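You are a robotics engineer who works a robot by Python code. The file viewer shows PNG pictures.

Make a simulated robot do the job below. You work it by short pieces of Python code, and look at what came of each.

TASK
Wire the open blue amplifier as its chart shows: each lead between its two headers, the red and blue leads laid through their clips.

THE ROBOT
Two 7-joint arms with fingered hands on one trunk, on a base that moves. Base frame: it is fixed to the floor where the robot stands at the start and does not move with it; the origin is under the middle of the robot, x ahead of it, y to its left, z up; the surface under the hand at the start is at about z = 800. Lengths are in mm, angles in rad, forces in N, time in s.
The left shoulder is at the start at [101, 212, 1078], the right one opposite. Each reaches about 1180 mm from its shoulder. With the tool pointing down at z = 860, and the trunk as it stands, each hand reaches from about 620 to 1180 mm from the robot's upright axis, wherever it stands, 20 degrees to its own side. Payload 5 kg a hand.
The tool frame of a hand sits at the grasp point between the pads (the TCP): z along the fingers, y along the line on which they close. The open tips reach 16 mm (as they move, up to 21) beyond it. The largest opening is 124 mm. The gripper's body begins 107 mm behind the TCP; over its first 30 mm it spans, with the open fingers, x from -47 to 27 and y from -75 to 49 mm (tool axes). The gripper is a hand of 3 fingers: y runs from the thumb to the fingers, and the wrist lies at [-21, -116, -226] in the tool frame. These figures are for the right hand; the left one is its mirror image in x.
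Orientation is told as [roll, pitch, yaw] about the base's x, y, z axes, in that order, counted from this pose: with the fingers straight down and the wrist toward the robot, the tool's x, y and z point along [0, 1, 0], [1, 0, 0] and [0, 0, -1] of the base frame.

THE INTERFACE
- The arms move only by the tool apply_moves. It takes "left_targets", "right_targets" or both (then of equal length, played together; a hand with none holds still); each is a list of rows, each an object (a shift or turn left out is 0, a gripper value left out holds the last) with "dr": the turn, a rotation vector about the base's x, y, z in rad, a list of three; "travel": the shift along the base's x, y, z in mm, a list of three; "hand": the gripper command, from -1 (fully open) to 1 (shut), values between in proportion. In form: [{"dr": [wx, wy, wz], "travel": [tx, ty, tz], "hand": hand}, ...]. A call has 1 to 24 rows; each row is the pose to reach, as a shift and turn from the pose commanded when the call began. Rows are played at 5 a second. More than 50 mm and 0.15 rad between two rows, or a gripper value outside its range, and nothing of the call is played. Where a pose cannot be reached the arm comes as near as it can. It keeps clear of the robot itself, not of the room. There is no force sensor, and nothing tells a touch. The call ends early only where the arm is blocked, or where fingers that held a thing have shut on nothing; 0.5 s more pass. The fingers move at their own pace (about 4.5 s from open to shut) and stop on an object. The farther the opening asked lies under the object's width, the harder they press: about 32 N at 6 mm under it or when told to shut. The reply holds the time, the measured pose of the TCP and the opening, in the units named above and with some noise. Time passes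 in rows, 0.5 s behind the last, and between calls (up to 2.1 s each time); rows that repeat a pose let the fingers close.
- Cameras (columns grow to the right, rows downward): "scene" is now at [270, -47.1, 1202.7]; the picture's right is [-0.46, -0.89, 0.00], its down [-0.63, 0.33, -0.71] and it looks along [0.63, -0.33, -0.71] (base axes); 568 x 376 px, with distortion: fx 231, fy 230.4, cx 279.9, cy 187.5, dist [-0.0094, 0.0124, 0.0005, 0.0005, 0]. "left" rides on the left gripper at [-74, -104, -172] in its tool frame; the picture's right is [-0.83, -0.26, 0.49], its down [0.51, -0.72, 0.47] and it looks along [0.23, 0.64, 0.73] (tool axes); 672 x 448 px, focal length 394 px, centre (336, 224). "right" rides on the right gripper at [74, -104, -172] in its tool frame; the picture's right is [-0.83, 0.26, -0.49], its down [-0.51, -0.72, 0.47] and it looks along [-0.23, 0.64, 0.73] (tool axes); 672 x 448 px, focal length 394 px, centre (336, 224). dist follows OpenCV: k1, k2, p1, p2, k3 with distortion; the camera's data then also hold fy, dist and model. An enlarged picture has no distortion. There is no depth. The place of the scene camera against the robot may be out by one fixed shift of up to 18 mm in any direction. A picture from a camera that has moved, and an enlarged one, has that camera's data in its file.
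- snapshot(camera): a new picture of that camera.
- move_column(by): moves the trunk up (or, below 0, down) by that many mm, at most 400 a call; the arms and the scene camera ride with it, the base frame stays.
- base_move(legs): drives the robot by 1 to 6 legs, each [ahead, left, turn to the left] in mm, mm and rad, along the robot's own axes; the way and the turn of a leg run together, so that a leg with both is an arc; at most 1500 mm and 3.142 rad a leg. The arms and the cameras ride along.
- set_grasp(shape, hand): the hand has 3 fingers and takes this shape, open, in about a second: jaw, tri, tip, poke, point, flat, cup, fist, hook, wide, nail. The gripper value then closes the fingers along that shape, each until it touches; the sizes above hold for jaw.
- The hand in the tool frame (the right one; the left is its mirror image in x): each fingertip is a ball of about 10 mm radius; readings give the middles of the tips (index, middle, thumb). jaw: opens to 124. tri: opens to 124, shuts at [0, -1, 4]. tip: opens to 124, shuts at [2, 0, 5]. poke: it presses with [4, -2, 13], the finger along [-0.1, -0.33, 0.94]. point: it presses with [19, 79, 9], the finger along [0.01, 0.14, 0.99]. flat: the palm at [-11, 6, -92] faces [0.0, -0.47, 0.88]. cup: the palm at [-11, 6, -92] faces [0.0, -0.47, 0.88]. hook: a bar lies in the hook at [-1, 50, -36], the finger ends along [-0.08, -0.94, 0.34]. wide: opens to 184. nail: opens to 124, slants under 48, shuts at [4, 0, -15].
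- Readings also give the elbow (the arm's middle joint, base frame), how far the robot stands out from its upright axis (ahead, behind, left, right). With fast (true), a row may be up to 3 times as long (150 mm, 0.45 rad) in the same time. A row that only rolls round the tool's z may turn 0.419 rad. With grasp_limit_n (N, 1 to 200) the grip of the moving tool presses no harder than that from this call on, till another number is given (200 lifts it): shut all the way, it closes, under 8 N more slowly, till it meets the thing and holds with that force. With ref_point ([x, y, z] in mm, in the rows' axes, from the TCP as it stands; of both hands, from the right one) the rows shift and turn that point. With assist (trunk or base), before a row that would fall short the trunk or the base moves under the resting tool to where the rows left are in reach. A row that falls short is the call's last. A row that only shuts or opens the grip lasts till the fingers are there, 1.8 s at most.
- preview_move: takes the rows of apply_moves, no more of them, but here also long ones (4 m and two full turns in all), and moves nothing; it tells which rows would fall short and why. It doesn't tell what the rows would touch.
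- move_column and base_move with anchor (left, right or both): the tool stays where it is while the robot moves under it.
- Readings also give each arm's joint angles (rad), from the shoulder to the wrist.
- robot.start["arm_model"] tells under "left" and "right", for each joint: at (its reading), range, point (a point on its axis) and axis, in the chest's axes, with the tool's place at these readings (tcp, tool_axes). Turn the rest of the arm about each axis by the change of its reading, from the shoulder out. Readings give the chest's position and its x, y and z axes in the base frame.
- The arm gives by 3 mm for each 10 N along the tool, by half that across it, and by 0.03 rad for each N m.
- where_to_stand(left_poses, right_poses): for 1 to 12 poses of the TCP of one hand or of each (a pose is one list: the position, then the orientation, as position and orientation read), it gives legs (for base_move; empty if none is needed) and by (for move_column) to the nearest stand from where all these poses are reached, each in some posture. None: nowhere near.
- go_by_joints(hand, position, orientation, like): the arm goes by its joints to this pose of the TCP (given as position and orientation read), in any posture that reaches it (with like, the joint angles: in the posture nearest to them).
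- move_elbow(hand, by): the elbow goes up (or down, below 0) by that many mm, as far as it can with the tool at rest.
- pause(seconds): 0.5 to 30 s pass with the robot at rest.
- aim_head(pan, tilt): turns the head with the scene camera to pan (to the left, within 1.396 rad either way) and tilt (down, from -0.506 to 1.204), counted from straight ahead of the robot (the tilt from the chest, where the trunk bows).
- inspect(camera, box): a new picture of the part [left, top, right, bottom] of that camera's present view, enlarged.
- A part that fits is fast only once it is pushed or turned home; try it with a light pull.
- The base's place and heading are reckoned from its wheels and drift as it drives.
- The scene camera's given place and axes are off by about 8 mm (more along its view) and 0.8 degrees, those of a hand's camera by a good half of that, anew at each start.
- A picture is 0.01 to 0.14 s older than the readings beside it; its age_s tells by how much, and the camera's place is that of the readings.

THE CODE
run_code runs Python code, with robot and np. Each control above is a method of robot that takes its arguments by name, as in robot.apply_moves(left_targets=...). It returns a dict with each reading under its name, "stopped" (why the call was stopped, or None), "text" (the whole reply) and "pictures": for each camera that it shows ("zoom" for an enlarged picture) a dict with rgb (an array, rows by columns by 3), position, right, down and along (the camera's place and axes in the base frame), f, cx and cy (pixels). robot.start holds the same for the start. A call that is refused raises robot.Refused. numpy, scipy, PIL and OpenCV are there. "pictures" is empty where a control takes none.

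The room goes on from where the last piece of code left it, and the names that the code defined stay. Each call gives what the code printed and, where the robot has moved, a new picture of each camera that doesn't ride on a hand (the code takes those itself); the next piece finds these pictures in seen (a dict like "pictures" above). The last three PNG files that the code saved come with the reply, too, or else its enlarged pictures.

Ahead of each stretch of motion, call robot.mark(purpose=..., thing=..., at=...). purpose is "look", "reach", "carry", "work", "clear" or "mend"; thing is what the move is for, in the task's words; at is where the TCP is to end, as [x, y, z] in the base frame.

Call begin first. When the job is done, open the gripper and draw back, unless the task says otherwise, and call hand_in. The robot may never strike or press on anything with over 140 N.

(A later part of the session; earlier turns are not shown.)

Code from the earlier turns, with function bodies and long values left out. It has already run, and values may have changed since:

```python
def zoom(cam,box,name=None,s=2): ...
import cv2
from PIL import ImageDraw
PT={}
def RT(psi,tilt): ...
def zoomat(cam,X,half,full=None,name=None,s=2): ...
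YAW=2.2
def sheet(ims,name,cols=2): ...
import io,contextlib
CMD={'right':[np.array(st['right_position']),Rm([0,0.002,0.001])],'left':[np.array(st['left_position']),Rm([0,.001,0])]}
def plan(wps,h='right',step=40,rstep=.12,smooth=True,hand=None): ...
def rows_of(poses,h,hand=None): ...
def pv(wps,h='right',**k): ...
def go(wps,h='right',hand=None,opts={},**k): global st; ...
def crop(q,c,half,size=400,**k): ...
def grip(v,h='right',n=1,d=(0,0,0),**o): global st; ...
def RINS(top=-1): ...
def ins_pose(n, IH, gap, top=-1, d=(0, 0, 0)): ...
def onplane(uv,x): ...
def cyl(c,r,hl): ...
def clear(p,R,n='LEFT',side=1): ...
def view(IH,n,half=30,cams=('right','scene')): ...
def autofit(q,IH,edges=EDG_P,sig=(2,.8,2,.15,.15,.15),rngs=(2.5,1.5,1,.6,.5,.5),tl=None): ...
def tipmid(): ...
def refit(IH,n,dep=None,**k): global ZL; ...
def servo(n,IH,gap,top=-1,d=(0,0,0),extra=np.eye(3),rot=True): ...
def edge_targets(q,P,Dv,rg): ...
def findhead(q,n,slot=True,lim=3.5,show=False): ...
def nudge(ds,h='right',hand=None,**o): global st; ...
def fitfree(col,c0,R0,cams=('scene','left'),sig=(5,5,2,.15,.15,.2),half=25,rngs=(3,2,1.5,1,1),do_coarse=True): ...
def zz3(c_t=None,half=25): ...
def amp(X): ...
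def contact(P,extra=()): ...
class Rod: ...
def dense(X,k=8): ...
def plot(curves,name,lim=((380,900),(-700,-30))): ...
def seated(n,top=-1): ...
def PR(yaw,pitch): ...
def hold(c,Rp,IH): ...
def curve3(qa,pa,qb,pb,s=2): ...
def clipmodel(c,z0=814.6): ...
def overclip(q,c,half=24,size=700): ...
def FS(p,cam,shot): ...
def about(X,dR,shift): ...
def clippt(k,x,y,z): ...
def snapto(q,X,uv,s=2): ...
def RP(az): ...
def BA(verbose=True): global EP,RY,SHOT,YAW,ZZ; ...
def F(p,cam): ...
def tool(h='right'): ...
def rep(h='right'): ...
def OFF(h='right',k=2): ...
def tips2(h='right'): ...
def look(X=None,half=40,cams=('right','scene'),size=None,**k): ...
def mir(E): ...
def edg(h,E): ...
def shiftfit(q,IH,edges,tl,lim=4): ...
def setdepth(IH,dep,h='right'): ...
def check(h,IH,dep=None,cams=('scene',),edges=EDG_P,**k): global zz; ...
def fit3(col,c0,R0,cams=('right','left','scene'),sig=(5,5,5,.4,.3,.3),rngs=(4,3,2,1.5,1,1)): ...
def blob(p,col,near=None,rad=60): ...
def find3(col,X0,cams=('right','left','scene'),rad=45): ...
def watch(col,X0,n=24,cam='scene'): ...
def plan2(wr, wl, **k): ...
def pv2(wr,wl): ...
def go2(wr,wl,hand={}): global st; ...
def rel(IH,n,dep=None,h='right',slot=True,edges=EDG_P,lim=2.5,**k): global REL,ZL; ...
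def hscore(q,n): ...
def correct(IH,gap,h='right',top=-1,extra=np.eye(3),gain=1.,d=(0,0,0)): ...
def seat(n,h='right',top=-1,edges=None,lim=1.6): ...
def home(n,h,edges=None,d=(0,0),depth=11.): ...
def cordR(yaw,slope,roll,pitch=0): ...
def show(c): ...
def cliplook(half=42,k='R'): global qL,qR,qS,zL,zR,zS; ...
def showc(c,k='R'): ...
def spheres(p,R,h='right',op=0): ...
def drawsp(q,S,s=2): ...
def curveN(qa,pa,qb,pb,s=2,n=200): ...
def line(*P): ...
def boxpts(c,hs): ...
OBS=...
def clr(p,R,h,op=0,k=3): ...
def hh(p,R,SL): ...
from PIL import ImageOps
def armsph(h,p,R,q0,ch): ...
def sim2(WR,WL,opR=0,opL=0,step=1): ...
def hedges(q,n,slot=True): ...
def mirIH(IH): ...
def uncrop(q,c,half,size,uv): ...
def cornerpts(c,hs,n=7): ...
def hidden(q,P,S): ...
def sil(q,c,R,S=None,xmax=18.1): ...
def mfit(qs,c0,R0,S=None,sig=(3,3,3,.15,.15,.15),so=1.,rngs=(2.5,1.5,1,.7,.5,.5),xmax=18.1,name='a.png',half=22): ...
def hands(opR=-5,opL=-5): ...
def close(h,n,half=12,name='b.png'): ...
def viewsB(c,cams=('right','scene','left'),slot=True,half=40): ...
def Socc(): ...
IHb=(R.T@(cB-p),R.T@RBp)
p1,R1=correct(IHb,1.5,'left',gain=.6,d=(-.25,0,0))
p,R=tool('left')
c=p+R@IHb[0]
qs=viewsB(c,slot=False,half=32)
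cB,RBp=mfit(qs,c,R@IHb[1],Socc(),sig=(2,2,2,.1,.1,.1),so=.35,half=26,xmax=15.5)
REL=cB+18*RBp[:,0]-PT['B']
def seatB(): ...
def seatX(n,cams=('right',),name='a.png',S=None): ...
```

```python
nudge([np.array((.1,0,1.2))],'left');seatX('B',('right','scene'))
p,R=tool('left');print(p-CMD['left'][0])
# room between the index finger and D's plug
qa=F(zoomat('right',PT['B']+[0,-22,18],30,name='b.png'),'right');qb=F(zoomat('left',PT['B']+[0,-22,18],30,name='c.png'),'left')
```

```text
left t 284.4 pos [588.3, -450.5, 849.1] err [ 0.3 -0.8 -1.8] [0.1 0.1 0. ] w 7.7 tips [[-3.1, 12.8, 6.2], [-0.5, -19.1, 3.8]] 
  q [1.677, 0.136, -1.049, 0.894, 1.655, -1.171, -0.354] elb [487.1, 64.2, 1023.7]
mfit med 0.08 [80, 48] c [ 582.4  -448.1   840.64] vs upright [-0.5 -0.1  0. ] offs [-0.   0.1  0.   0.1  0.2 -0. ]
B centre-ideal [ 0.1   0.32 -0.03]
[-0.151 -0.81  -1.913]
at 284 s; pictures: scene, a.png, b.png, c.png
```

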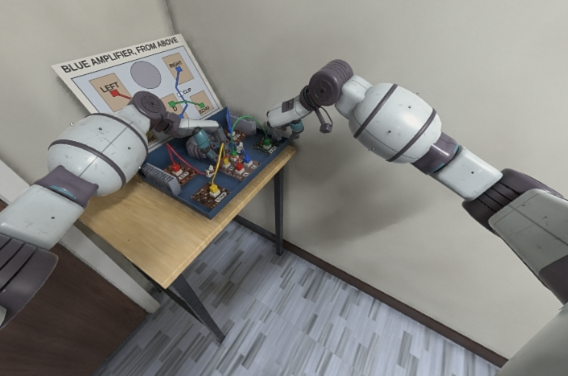

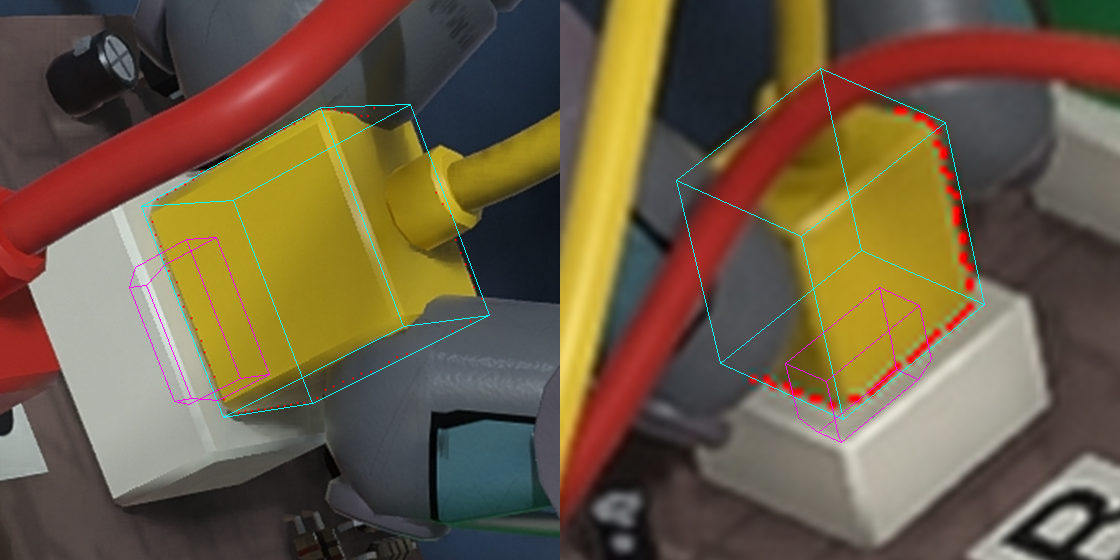

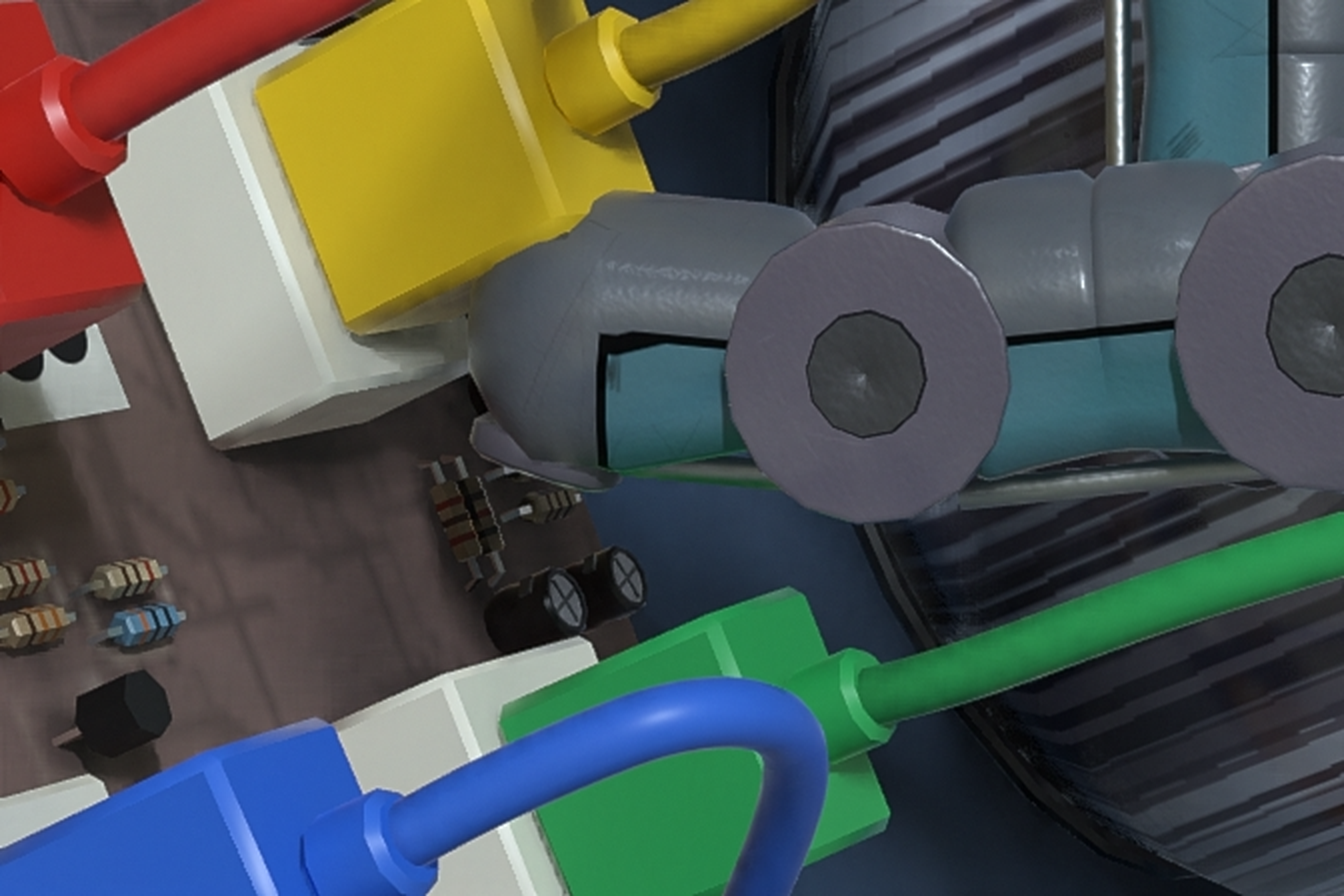

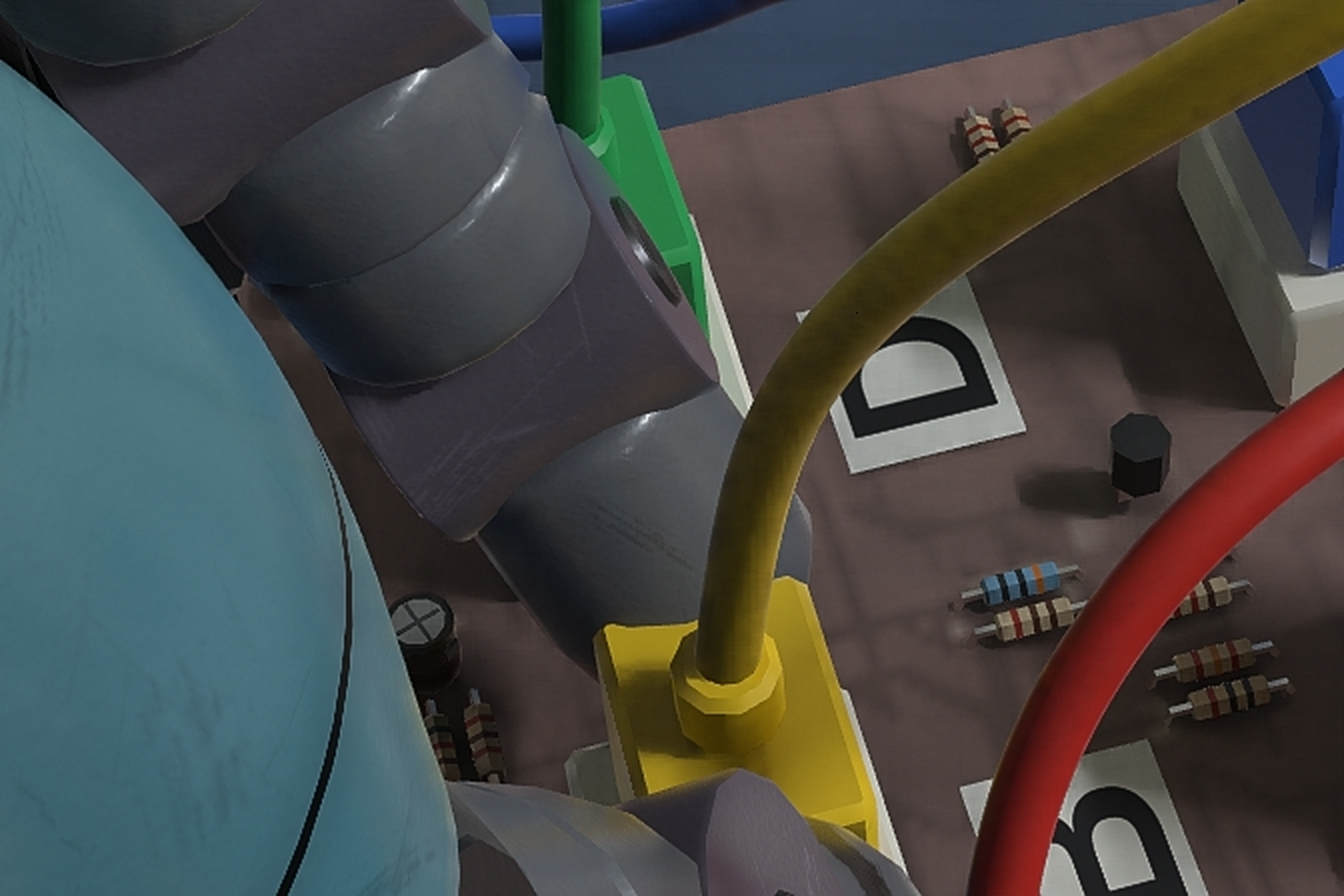

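```python
robot.mark(purpose='clear',thing='yellow lead plug in header B',at=[585,-160,1000])
grip(.64,'left',1,np.array((0,1.6,-2.)),grasp_limit_n=200)
p0,R0=CMD['left']
OBS['yc']=(line(PT['TONE']+[0,0,20],(520,-338,900),(535,-365,945),(552,-392,958),(570,-420,940),(581,-444,895),PT['B']+[0,0,20]),2)
W=[(p0+[14,.5,18],None,9),(p0+[34,6,75],None,22),(np.array([622,-400,1010.]),RT(YAW-90,-22),38),(np.array([585,-160,1000.]),RT(YAW-90,-8),45)]
for p,R in plan(W,'left'): print(p.round(),clr(p,R,'left',2,3))
pv(W,'left')
zoomat('right',PT['B']+[0,-5,18],40,name='b.png');
```

```text
left t 285.3 pos [588.0, -447.9, 850.5] err [ 0.4 -0.7  1.3] [ 0.1 -0.1 -0.1] w 13.5 tips [[-2.5, 16.1, 6.1], [-0.4, -21.2, 5.2]] 
  q [1.677, 0.14, -1.047, 0.899, 1.655, -1.171, -0.354] elb [486.8, 68.7, 1022.0]
[ 590. -448.  851.] [(2, 'pD', 0), (3, 'redA', 8), (6, 'gh', 1)]
[ 595. -448.  858.] [(6, 'pD', 0), (7, 'redA', 8), (9, 'yc', 8)]
[ 600. -447.  866.] [(12, 'pD', 0), (12, 'yc', 8), (13, 'redA', 8)]
[ 607. -446.  881.] [(17, 'yc', 8), (22, 'gh', 1), (24, 'redA', 8)]
[ 614. -444.  901.] [(23, 'yc', 8), (30, 'gh', 1), (40, 'redA', 8)]
[ 620. -440.  924.] [(31, 'yc', 8), (41, 'gh', 0), (59, 'redA', 8)]
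[ 622. -427.  954.] [(39, 'yc', 8), (61, 'gh', 0), (71, 'redL', 9)]
[ 622. -413.  983.] [(55, 'yc', 0), (84, 'redL', 8), (87, 'gh', 0)]
[ 620. -389. 1006.] [(68, 'yc', 0), (92, 'redL', 8), (118, 'gh', 0)]
[ 614. -348. 1008.] [(69, 'yc', 0), (93, 'redL', 8), (132, 'sink', 8)]
[ 607. -304. 1006.] [(85, 'yc', 0), (97, 'redL', 0), (125, 'sink', 8)]
[ 600. -260. 1004.] [(108, 'yc', 0), (113, 'redL', 0), (125, 'sink', 0)]
[ 594. -217. 1002.] [(126, 'sink', 0), (135, 'redL', 5), (136, 'yc', 1)]
[ 587. -176. 1001.] [(138, 'sink', 0), (162, 'redL', 5), (164, 'lwall', 0)]
[ 585. -160. 1000.] [(145, 'sink', 0), (169, 'lwall', 0), (174, 'redL', 5)]
15 every row is in reach
left fingertips at the last pose, as now bent (base frame): [[583.0, -179.0, 996.0], [608.0, -157.0, 1069.0], [583.0, -136.0, 998.0]]
at 285 s; pictures: scene, b.png
```

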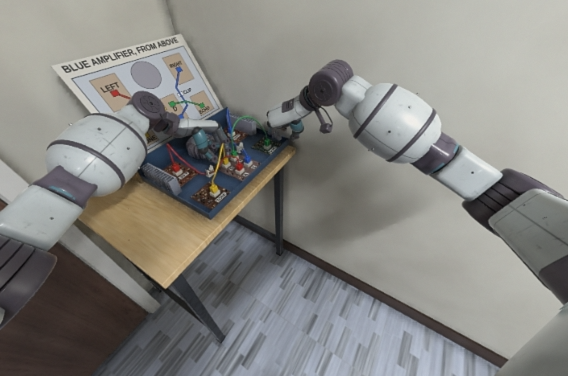

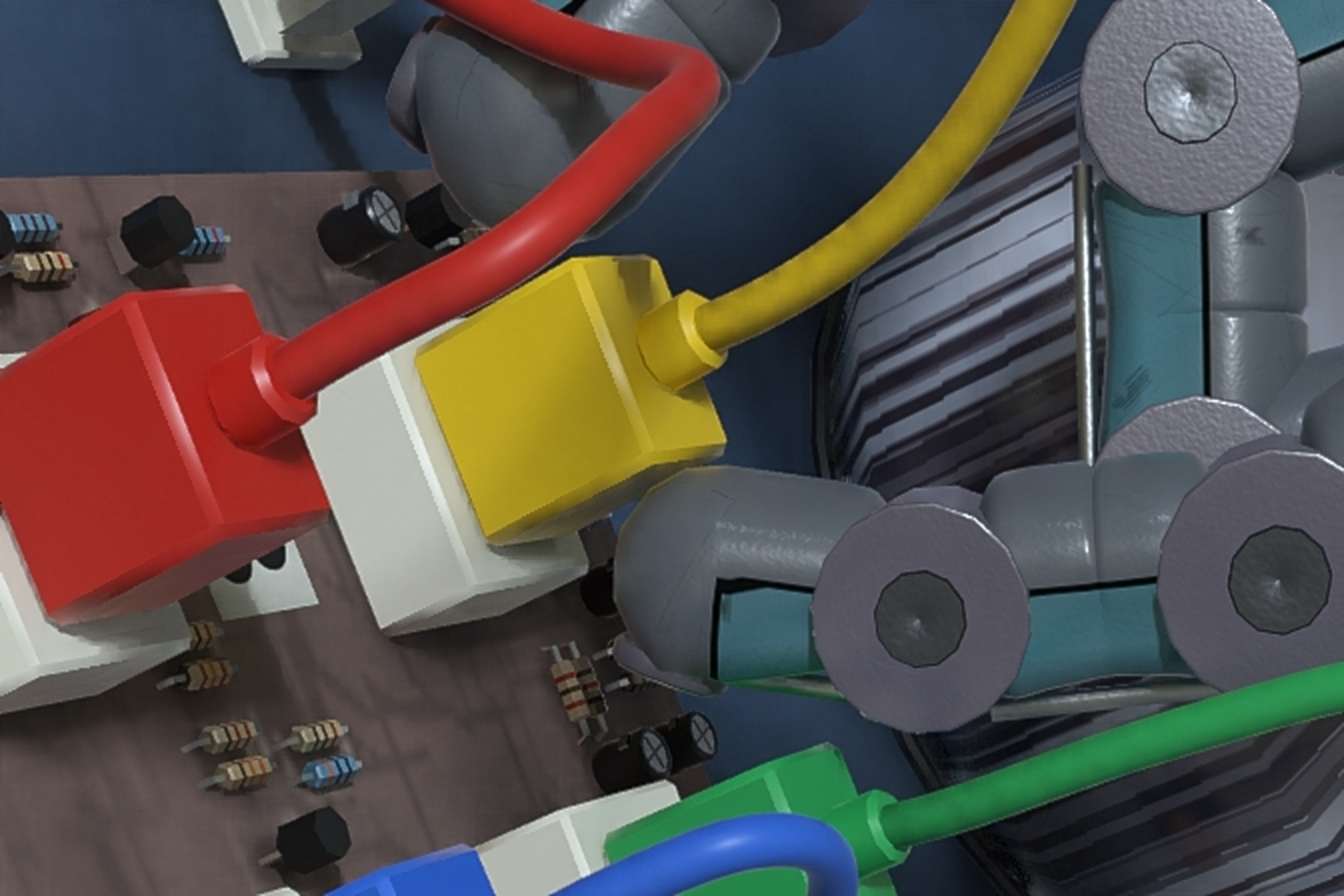

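```python
pr=CMD['right'][0]
WR=[(pr+[-3,1,5],None,9),(pr+[-15,5,22],None,22),(pr+[-40,12,52],None,38),(np.array([375,-580,985.]),RT(22,-22),45)]
P=plan2(WR,W);rows={h:rows_of(P[h],h) for h in P}
for i in range(len(rows['left'])):
    rows['right'][i]['hand']=-.2
    if P['left'][i][0][2]>975: rows['left'][i]['hand']=-.2
st=robot.apply_moves(right_targets=rows['right'],left_targets=rows['left']);print(st['stopped'])
for h in P: CMD[h]=list(P[h][-1]);rep(h)
zS=zoomat('scene',np.array([610,-470,880.]),150,name='a.png')
zR=zoomat('right',np.array([600,-470,870.]),175,name='b.png')
zL=zoomat('left',np.array([600,-470,870.]),175,name='c.png')
```

```text
None
right t 288.9 pos [376.0, -579.7, 985.5] err [ 0.5 -0.  -0.2] [-0.   0.   0.1] w 72.9 tips [[-0.6, 46.8, 5.1], [-0.2, -47.8, 3.2]] 
  q [1.157, 1.035, -0.363, 1.965, 1.159, -1.302, -0.436] elb [-158.5, -566.7, 1013.6]
left t 288.9 pos [584.0, -160.4, 998.9] err [ 0.3 -0.1 -0.7] [ 0.3 -0.4  0.1] w 74.8 tips [[0.4, 46.9, 4.7], [0.5, -47.8, 4.0]] 
  q [1.719, 0.796, -1.025, 1.813, 1.567, -1.264, -0.08] elb [531.4, 365.4, 1090.2]
at 289 s; pictures: scene, a.png, b.png, c.png
```

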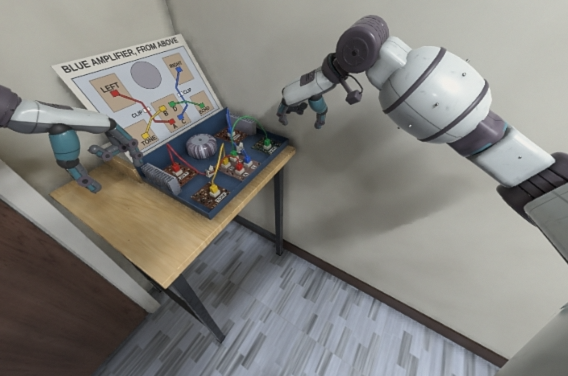

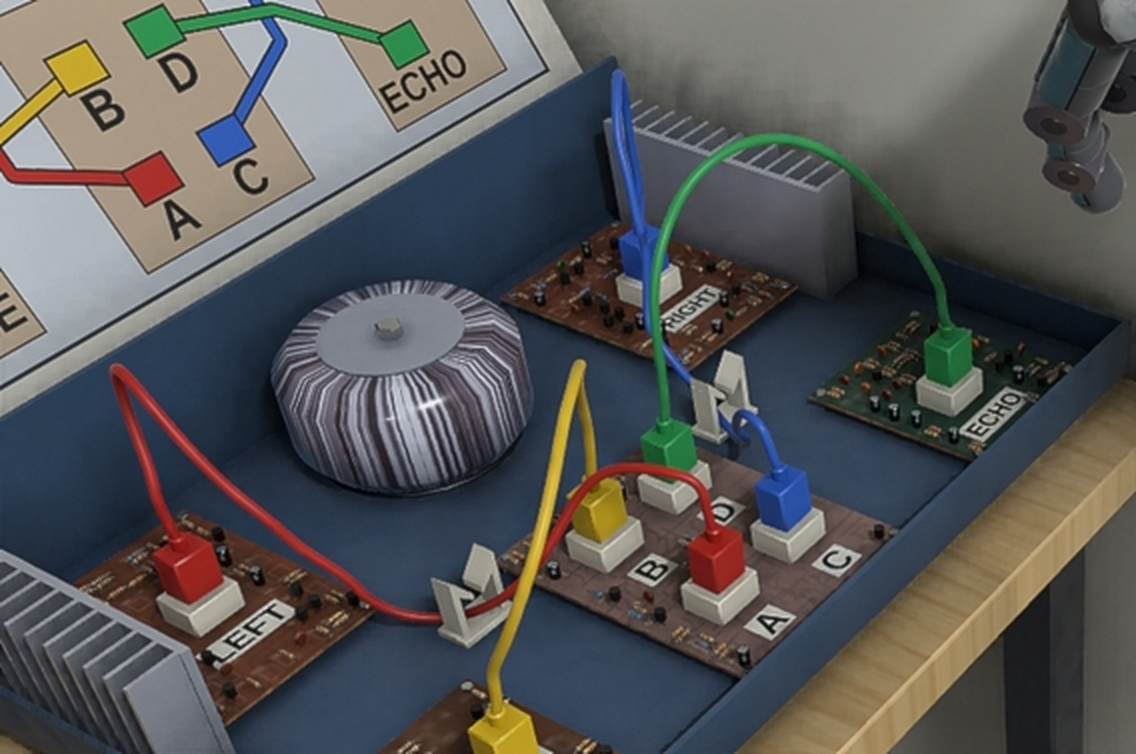

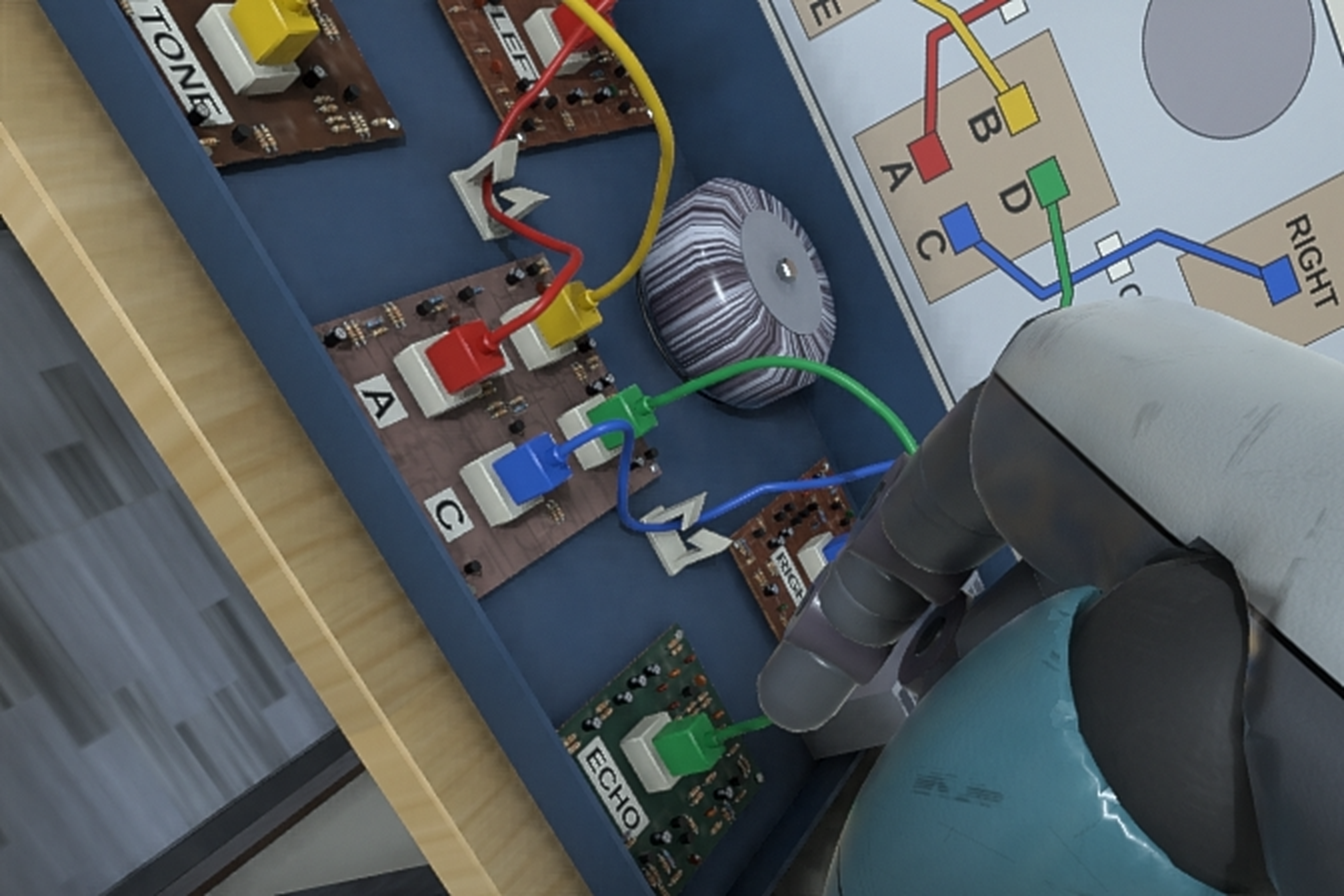

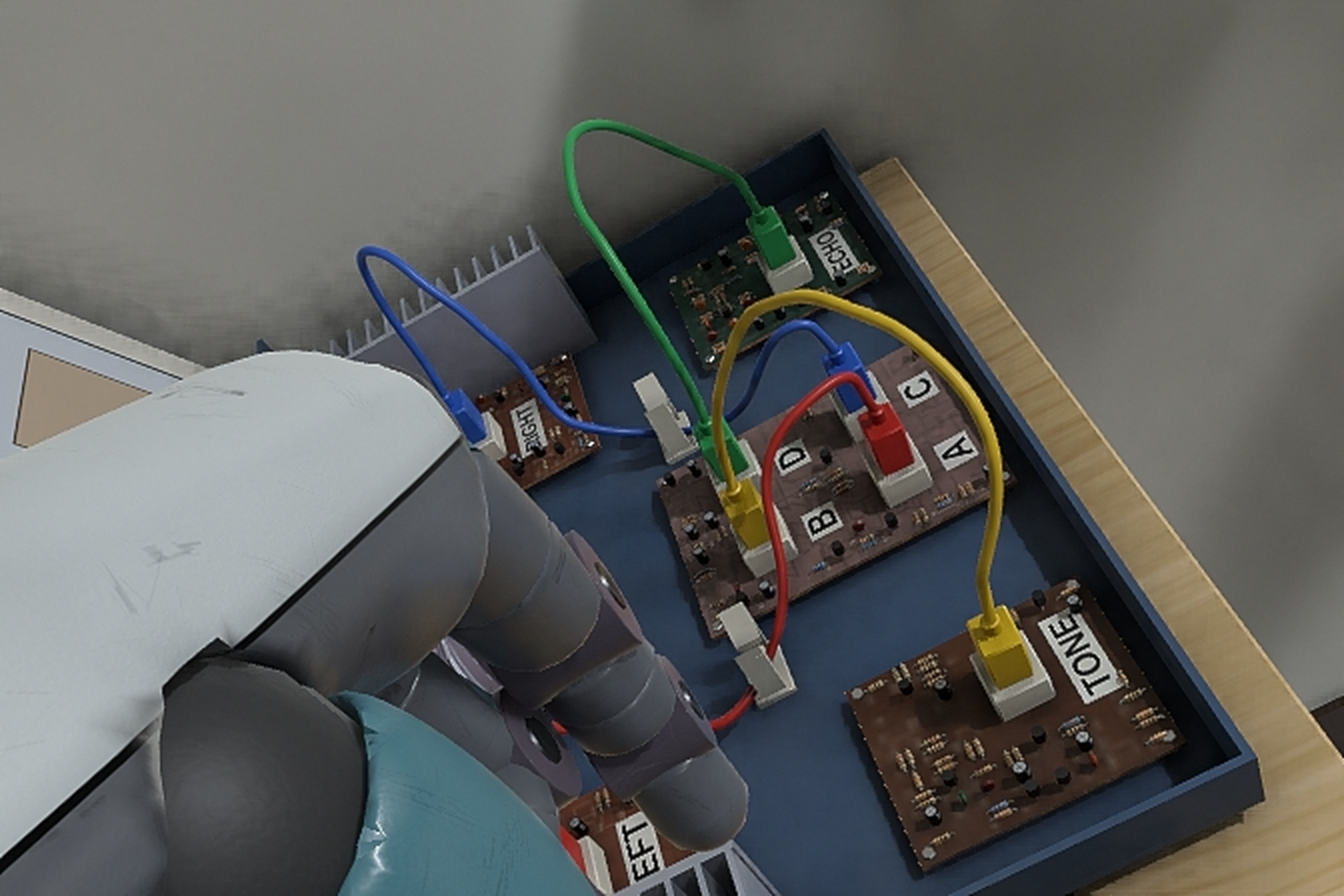

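```python
S=hands(52,52);ims=[]
for n,k in [('LEFT','scene'),('A','right'),('RIGHT','left'),('C','right'),('TONE','right'),('B','right'),('ECHO','right'),('D','right')]:
    c=PT[n]+[0,0,10];q=F(zoomat(k,c-[0,0,4],30),k);X,uv=findhead(q,n,False,3.);sh=X-PT[n];q['position']=q['position']-sh
    with contextlib.redirect_stdout(io.StringIO()):
        cc,Rr=mfit([q],c,RINS(),S,sig=(.1,.1,3,.01,.01,.01),so=.05,half=24,xmax=9,rngs=(1.5,1,.7,.5),name='t.png')
    print(n,k,'gap',round((cc-c)[2],2),'header shift',sh.round(1));im=ImageOps.autocontrast(crop(q,c-[0,0,5],27,420),preserve_tone=True);ImageDraw.Draw(im).text((5,5),n,fill='white');ims.append(im)
sheet(ims,'a.png',4)
ims=[]
for kk in 'LR':
    for k in ('right','scene','left'):
        X=clippt(kk,0,0,827);ims.append(crop(F(zoomat(k,X,30),k),X,28,500))
sheet(ims,'b.png',3)
zoom('scene',[45,25,245,158],'c.png',2);
```

```text
LEFT scene gap 0.95 header shift [-0.4  0.1 -0.5]
A right gap -0.39 header shift [-0.4  0.6 -0.4]
RIGHT left gap 0.08 header shift [2.4 0.  1.1]
C right gap 0.64 header shift [-0.3  0.6 -0.3]
TONE right gap -0.22 header shift [-0.6  0.3 -0.4]
B right gap 0.02 header shift [-0.4  0.6 -0.3]
ECHO right gap 0.2 header shift [ 0.   0.7 -0.3]
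D right gap 0.13 header shift [-0.2  0.7 -0.3]
at 289 s; pictures: a.png, b.png, c.png
```

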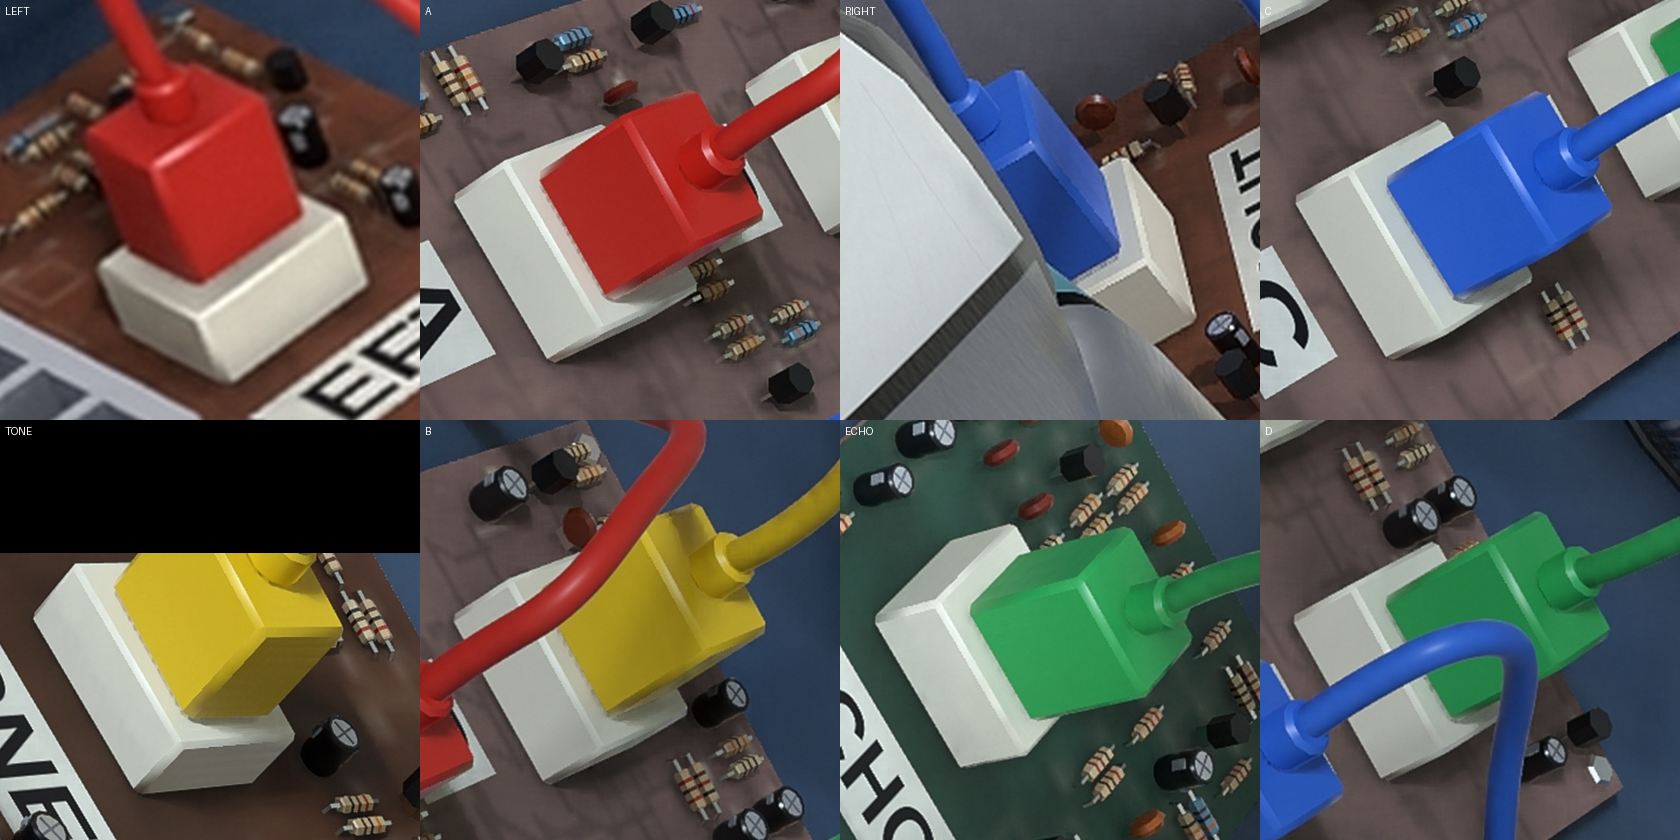

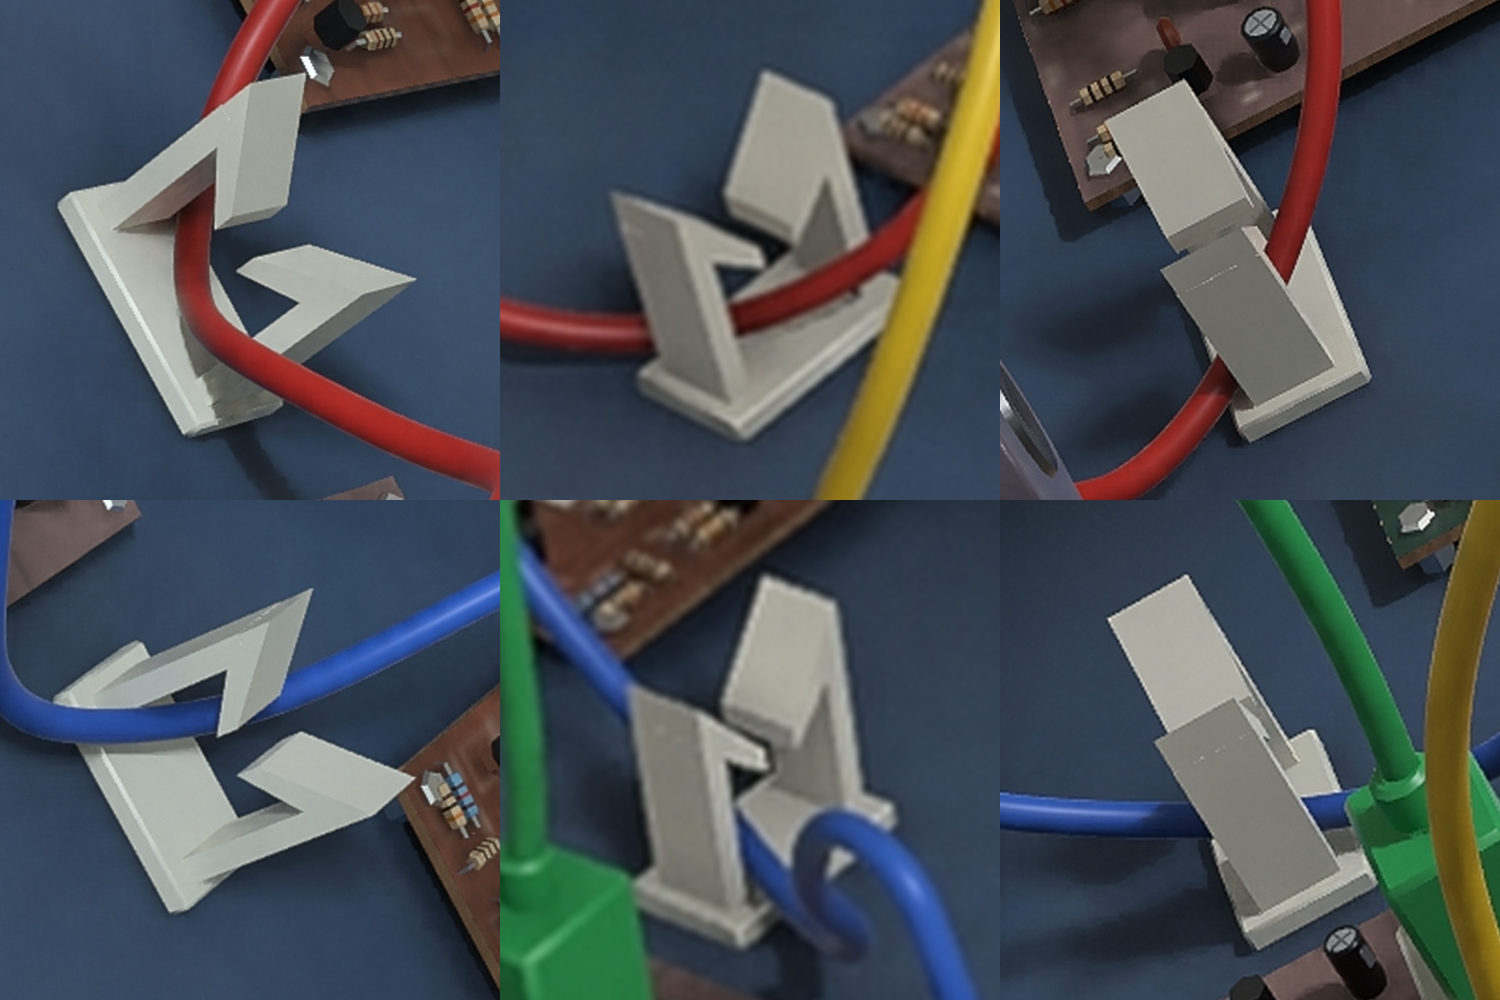

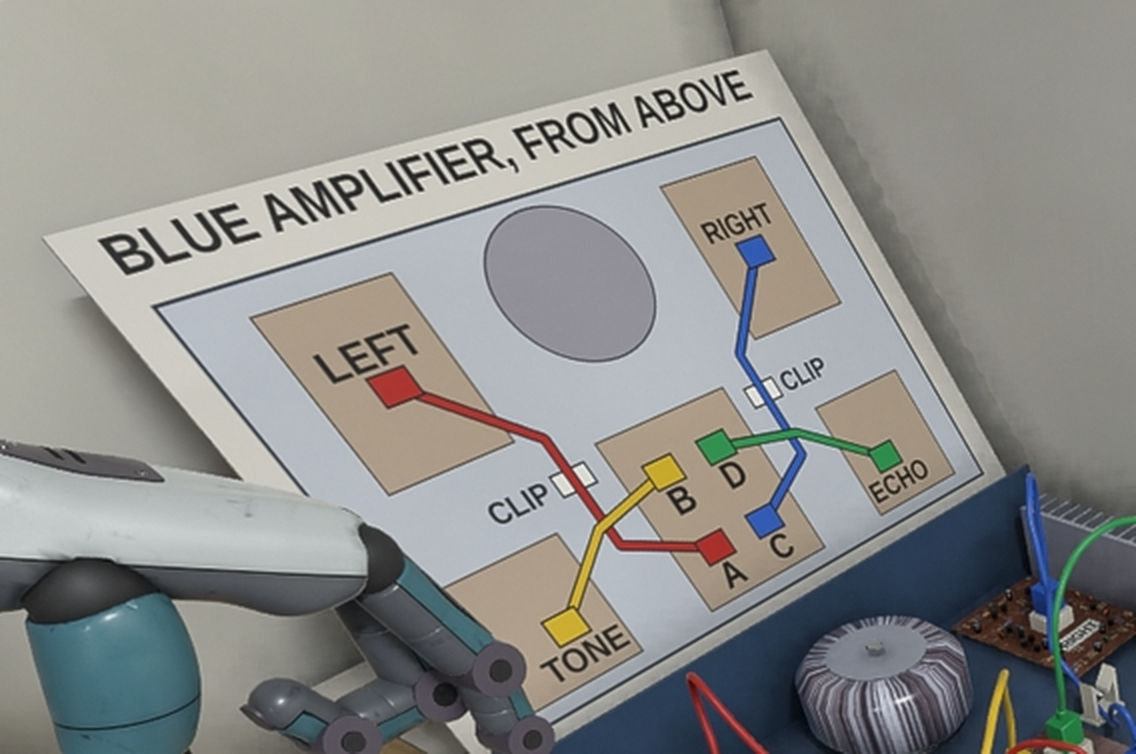

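```python
def seat2(n,k,show=None):
    c=PT[n]+[0,0,10];z=zoomat(k,c-[0,0,4],24)
    if z is None: return np.nan,None
    q=F(z,k);X,uv=findhead(q,n,False,3.2);q['position']=q['position']-(X-PT[n])
    if hidden(q,np.array([c,PT[n]]),S).any(): return np.nan,None
    with contextlib.redirect_stdout(io.StringIO()):
        cc,Rr=mfit([q],c,RINS(),S,sig=(.1,.1,3,.005,.005,.005),so=.05,half=24,xmax=9,rngs=(1.2,1,.7,.5),name='t.png')
    q['rgb']=q['rgb'].copy()
    for u,v in uv: cv2.circle(q['rgb'],(int(u),int(v)),0,(255,255,0))
    return (cc-c)[2],crop(q,c-[0,0,5],22,560,plugs=[(c,RINS())])
IM={}
for n in ('LEFT','A','RIGHT','C','TONE','B','ECHO','D'):
    o=[]
    for k in ('scene','right','left'):
        r=[seat2(n,k) for i in range(3)];IM[n,k]=r[-1][1];o.append(np.round([x[0] for x in r],2))
    print(n,*o)
sheet([IM[a] for a in [('LEFT','scene'),('LEFT','right'),('A','scene'),('C','scene'),('C','right'),('A','right')] if IM[a] is not None],'a.png',3)
```

```text
LEFT [0.63 0.62 0.62] [0.22 0.23 0.25] [nan nan nan]
A [-0.04 -0.05 -0.04] [-0.32 -0.32 -0.32] [-0.56 -0.47 -0.37]
RIGHT [0.63 0.61 0.59] [nan nan nan] [0.11 0.14 0.12]
C [0.39 0.37 0.38] [0.49 0.48 0.49] [-0.04 -0.05  0.01]
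Traceback (most recent call last):
  File "code206", line 15, in <module>
    r=[seat2(n,k) for i in range(3)];IM[n,k]=r[-1][1];o.append(np.round([x[0] for x in r],2))
       ~~~~~^^^^^
  File "code206", line 4, in seat2
    q=F(z,k);X,uv=findhead(q,n,False,3.2);q['position']=q['position']-(X-PT[n])
                  ~~~~~~~~^^^^^^^^^^^^^^^
  File "code34", line 18, in findhead
    s=np.arange(-lim*px,lim*px,.5);DX,DY=np.meshgrid(s,s);sc=np.zeros(DX.shape)
ValueError: arange: cannot compute length
at 289 s; pictures: t.png
```

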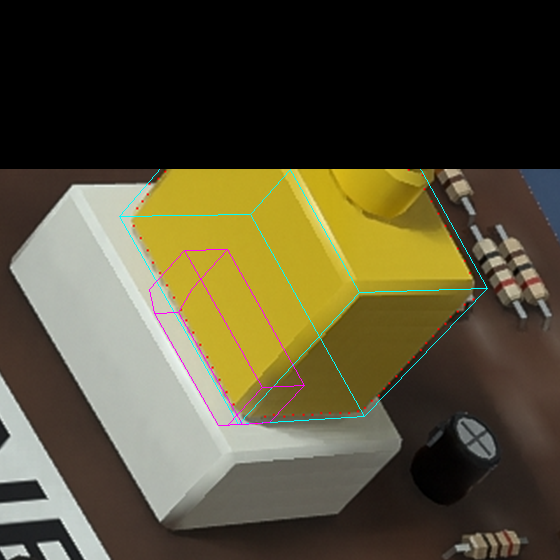

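```python
from PIL import Image
r = robot.snapshot(camera="scene")
p = r["pictures"]["scene"]
Image.fromarray(p["rgb"]).resize((1136,752), Image.LANCZOS).save("/tmp/final_scene.png")
print(r["text"][:1200])
for c in ("left","right"):
    r = robot.snapshot(camera=c)
    Image.fromarray(r["pictures"][c]["rgb"]).resize((1344,896), Image.LANCZOS).save(f"/tmp/final_{c}.png")
```

```text
taken
at 289 s; pictures: final_scene.png, final_left.png, final_right.png
```

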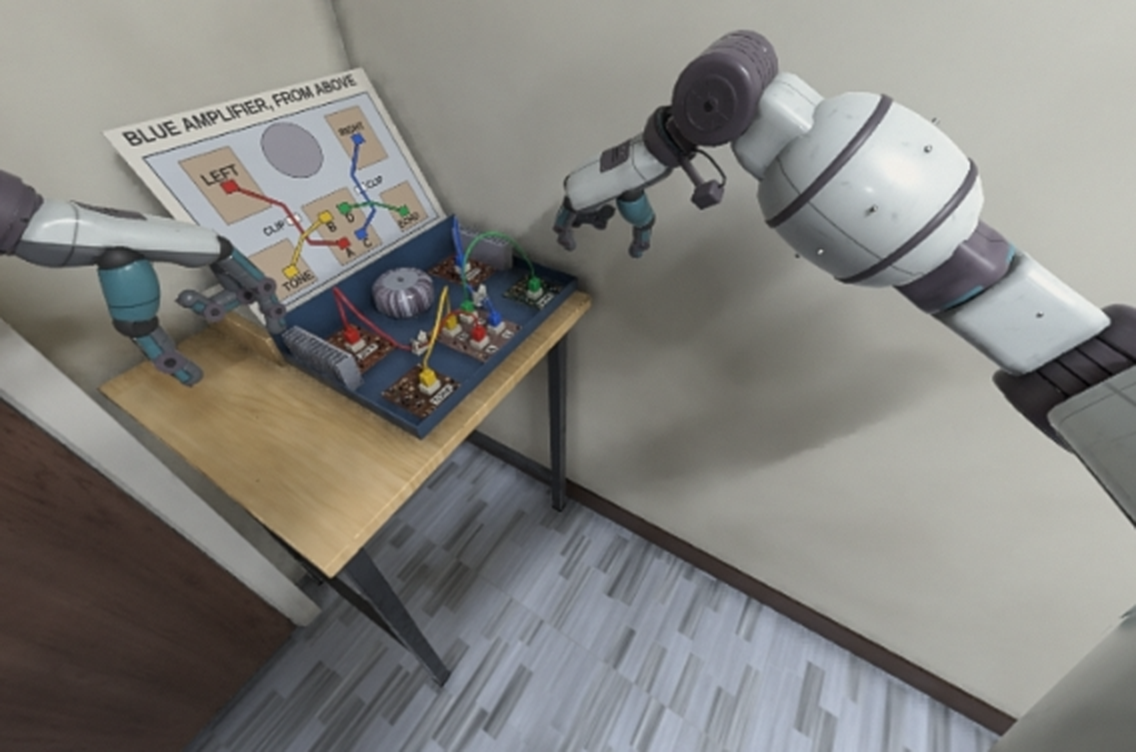

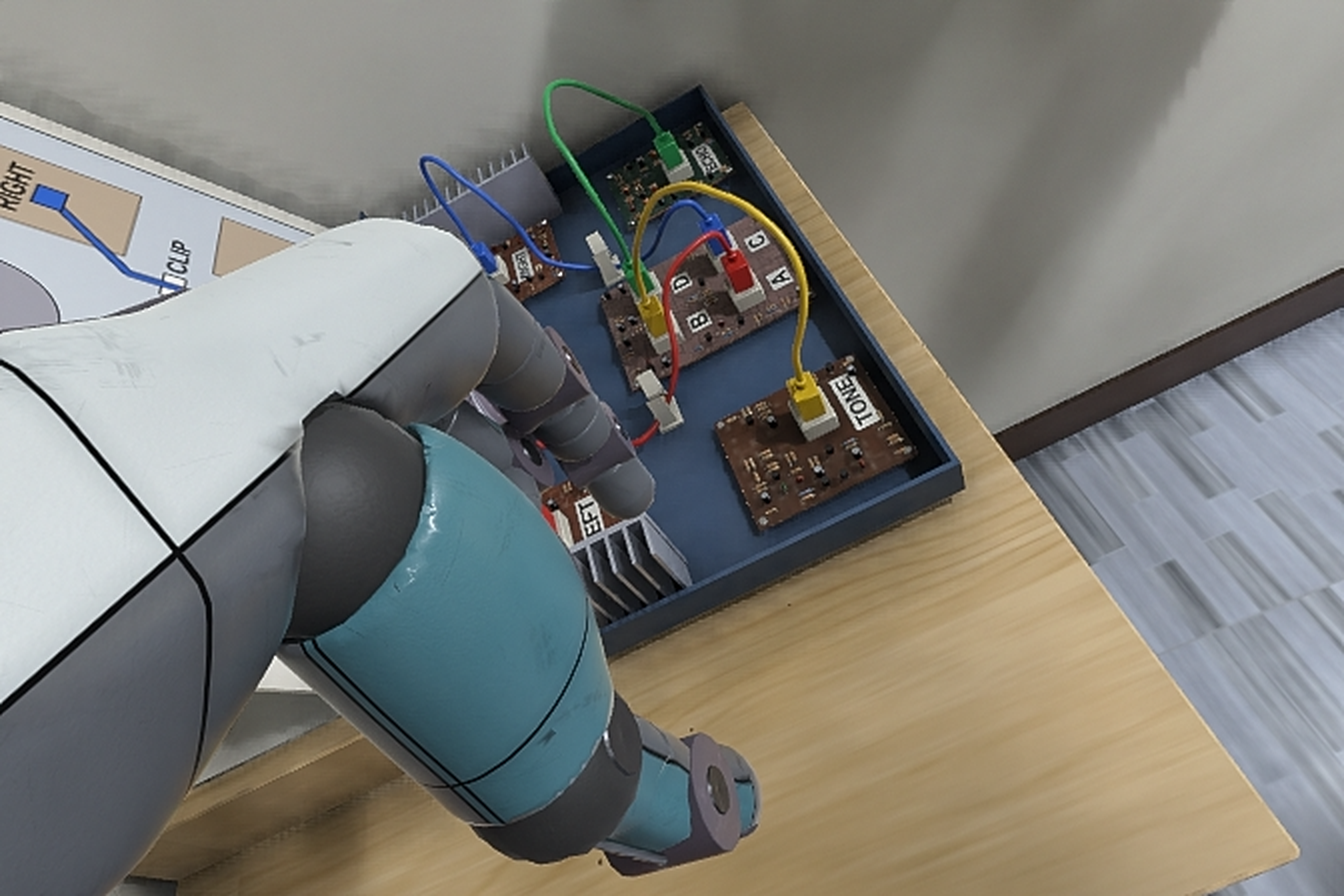

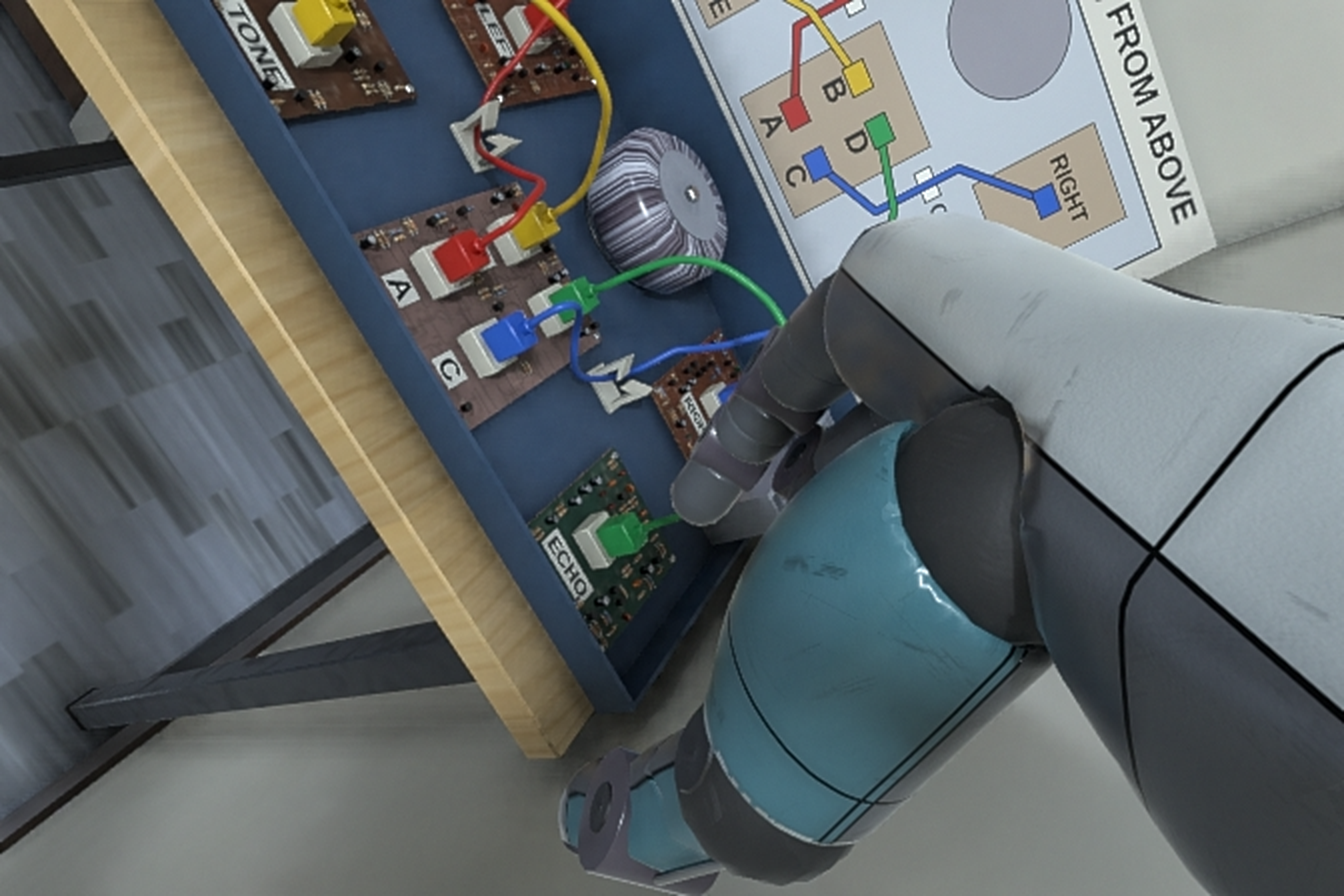

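Request:
hand_in()

```text
Handed in.
```

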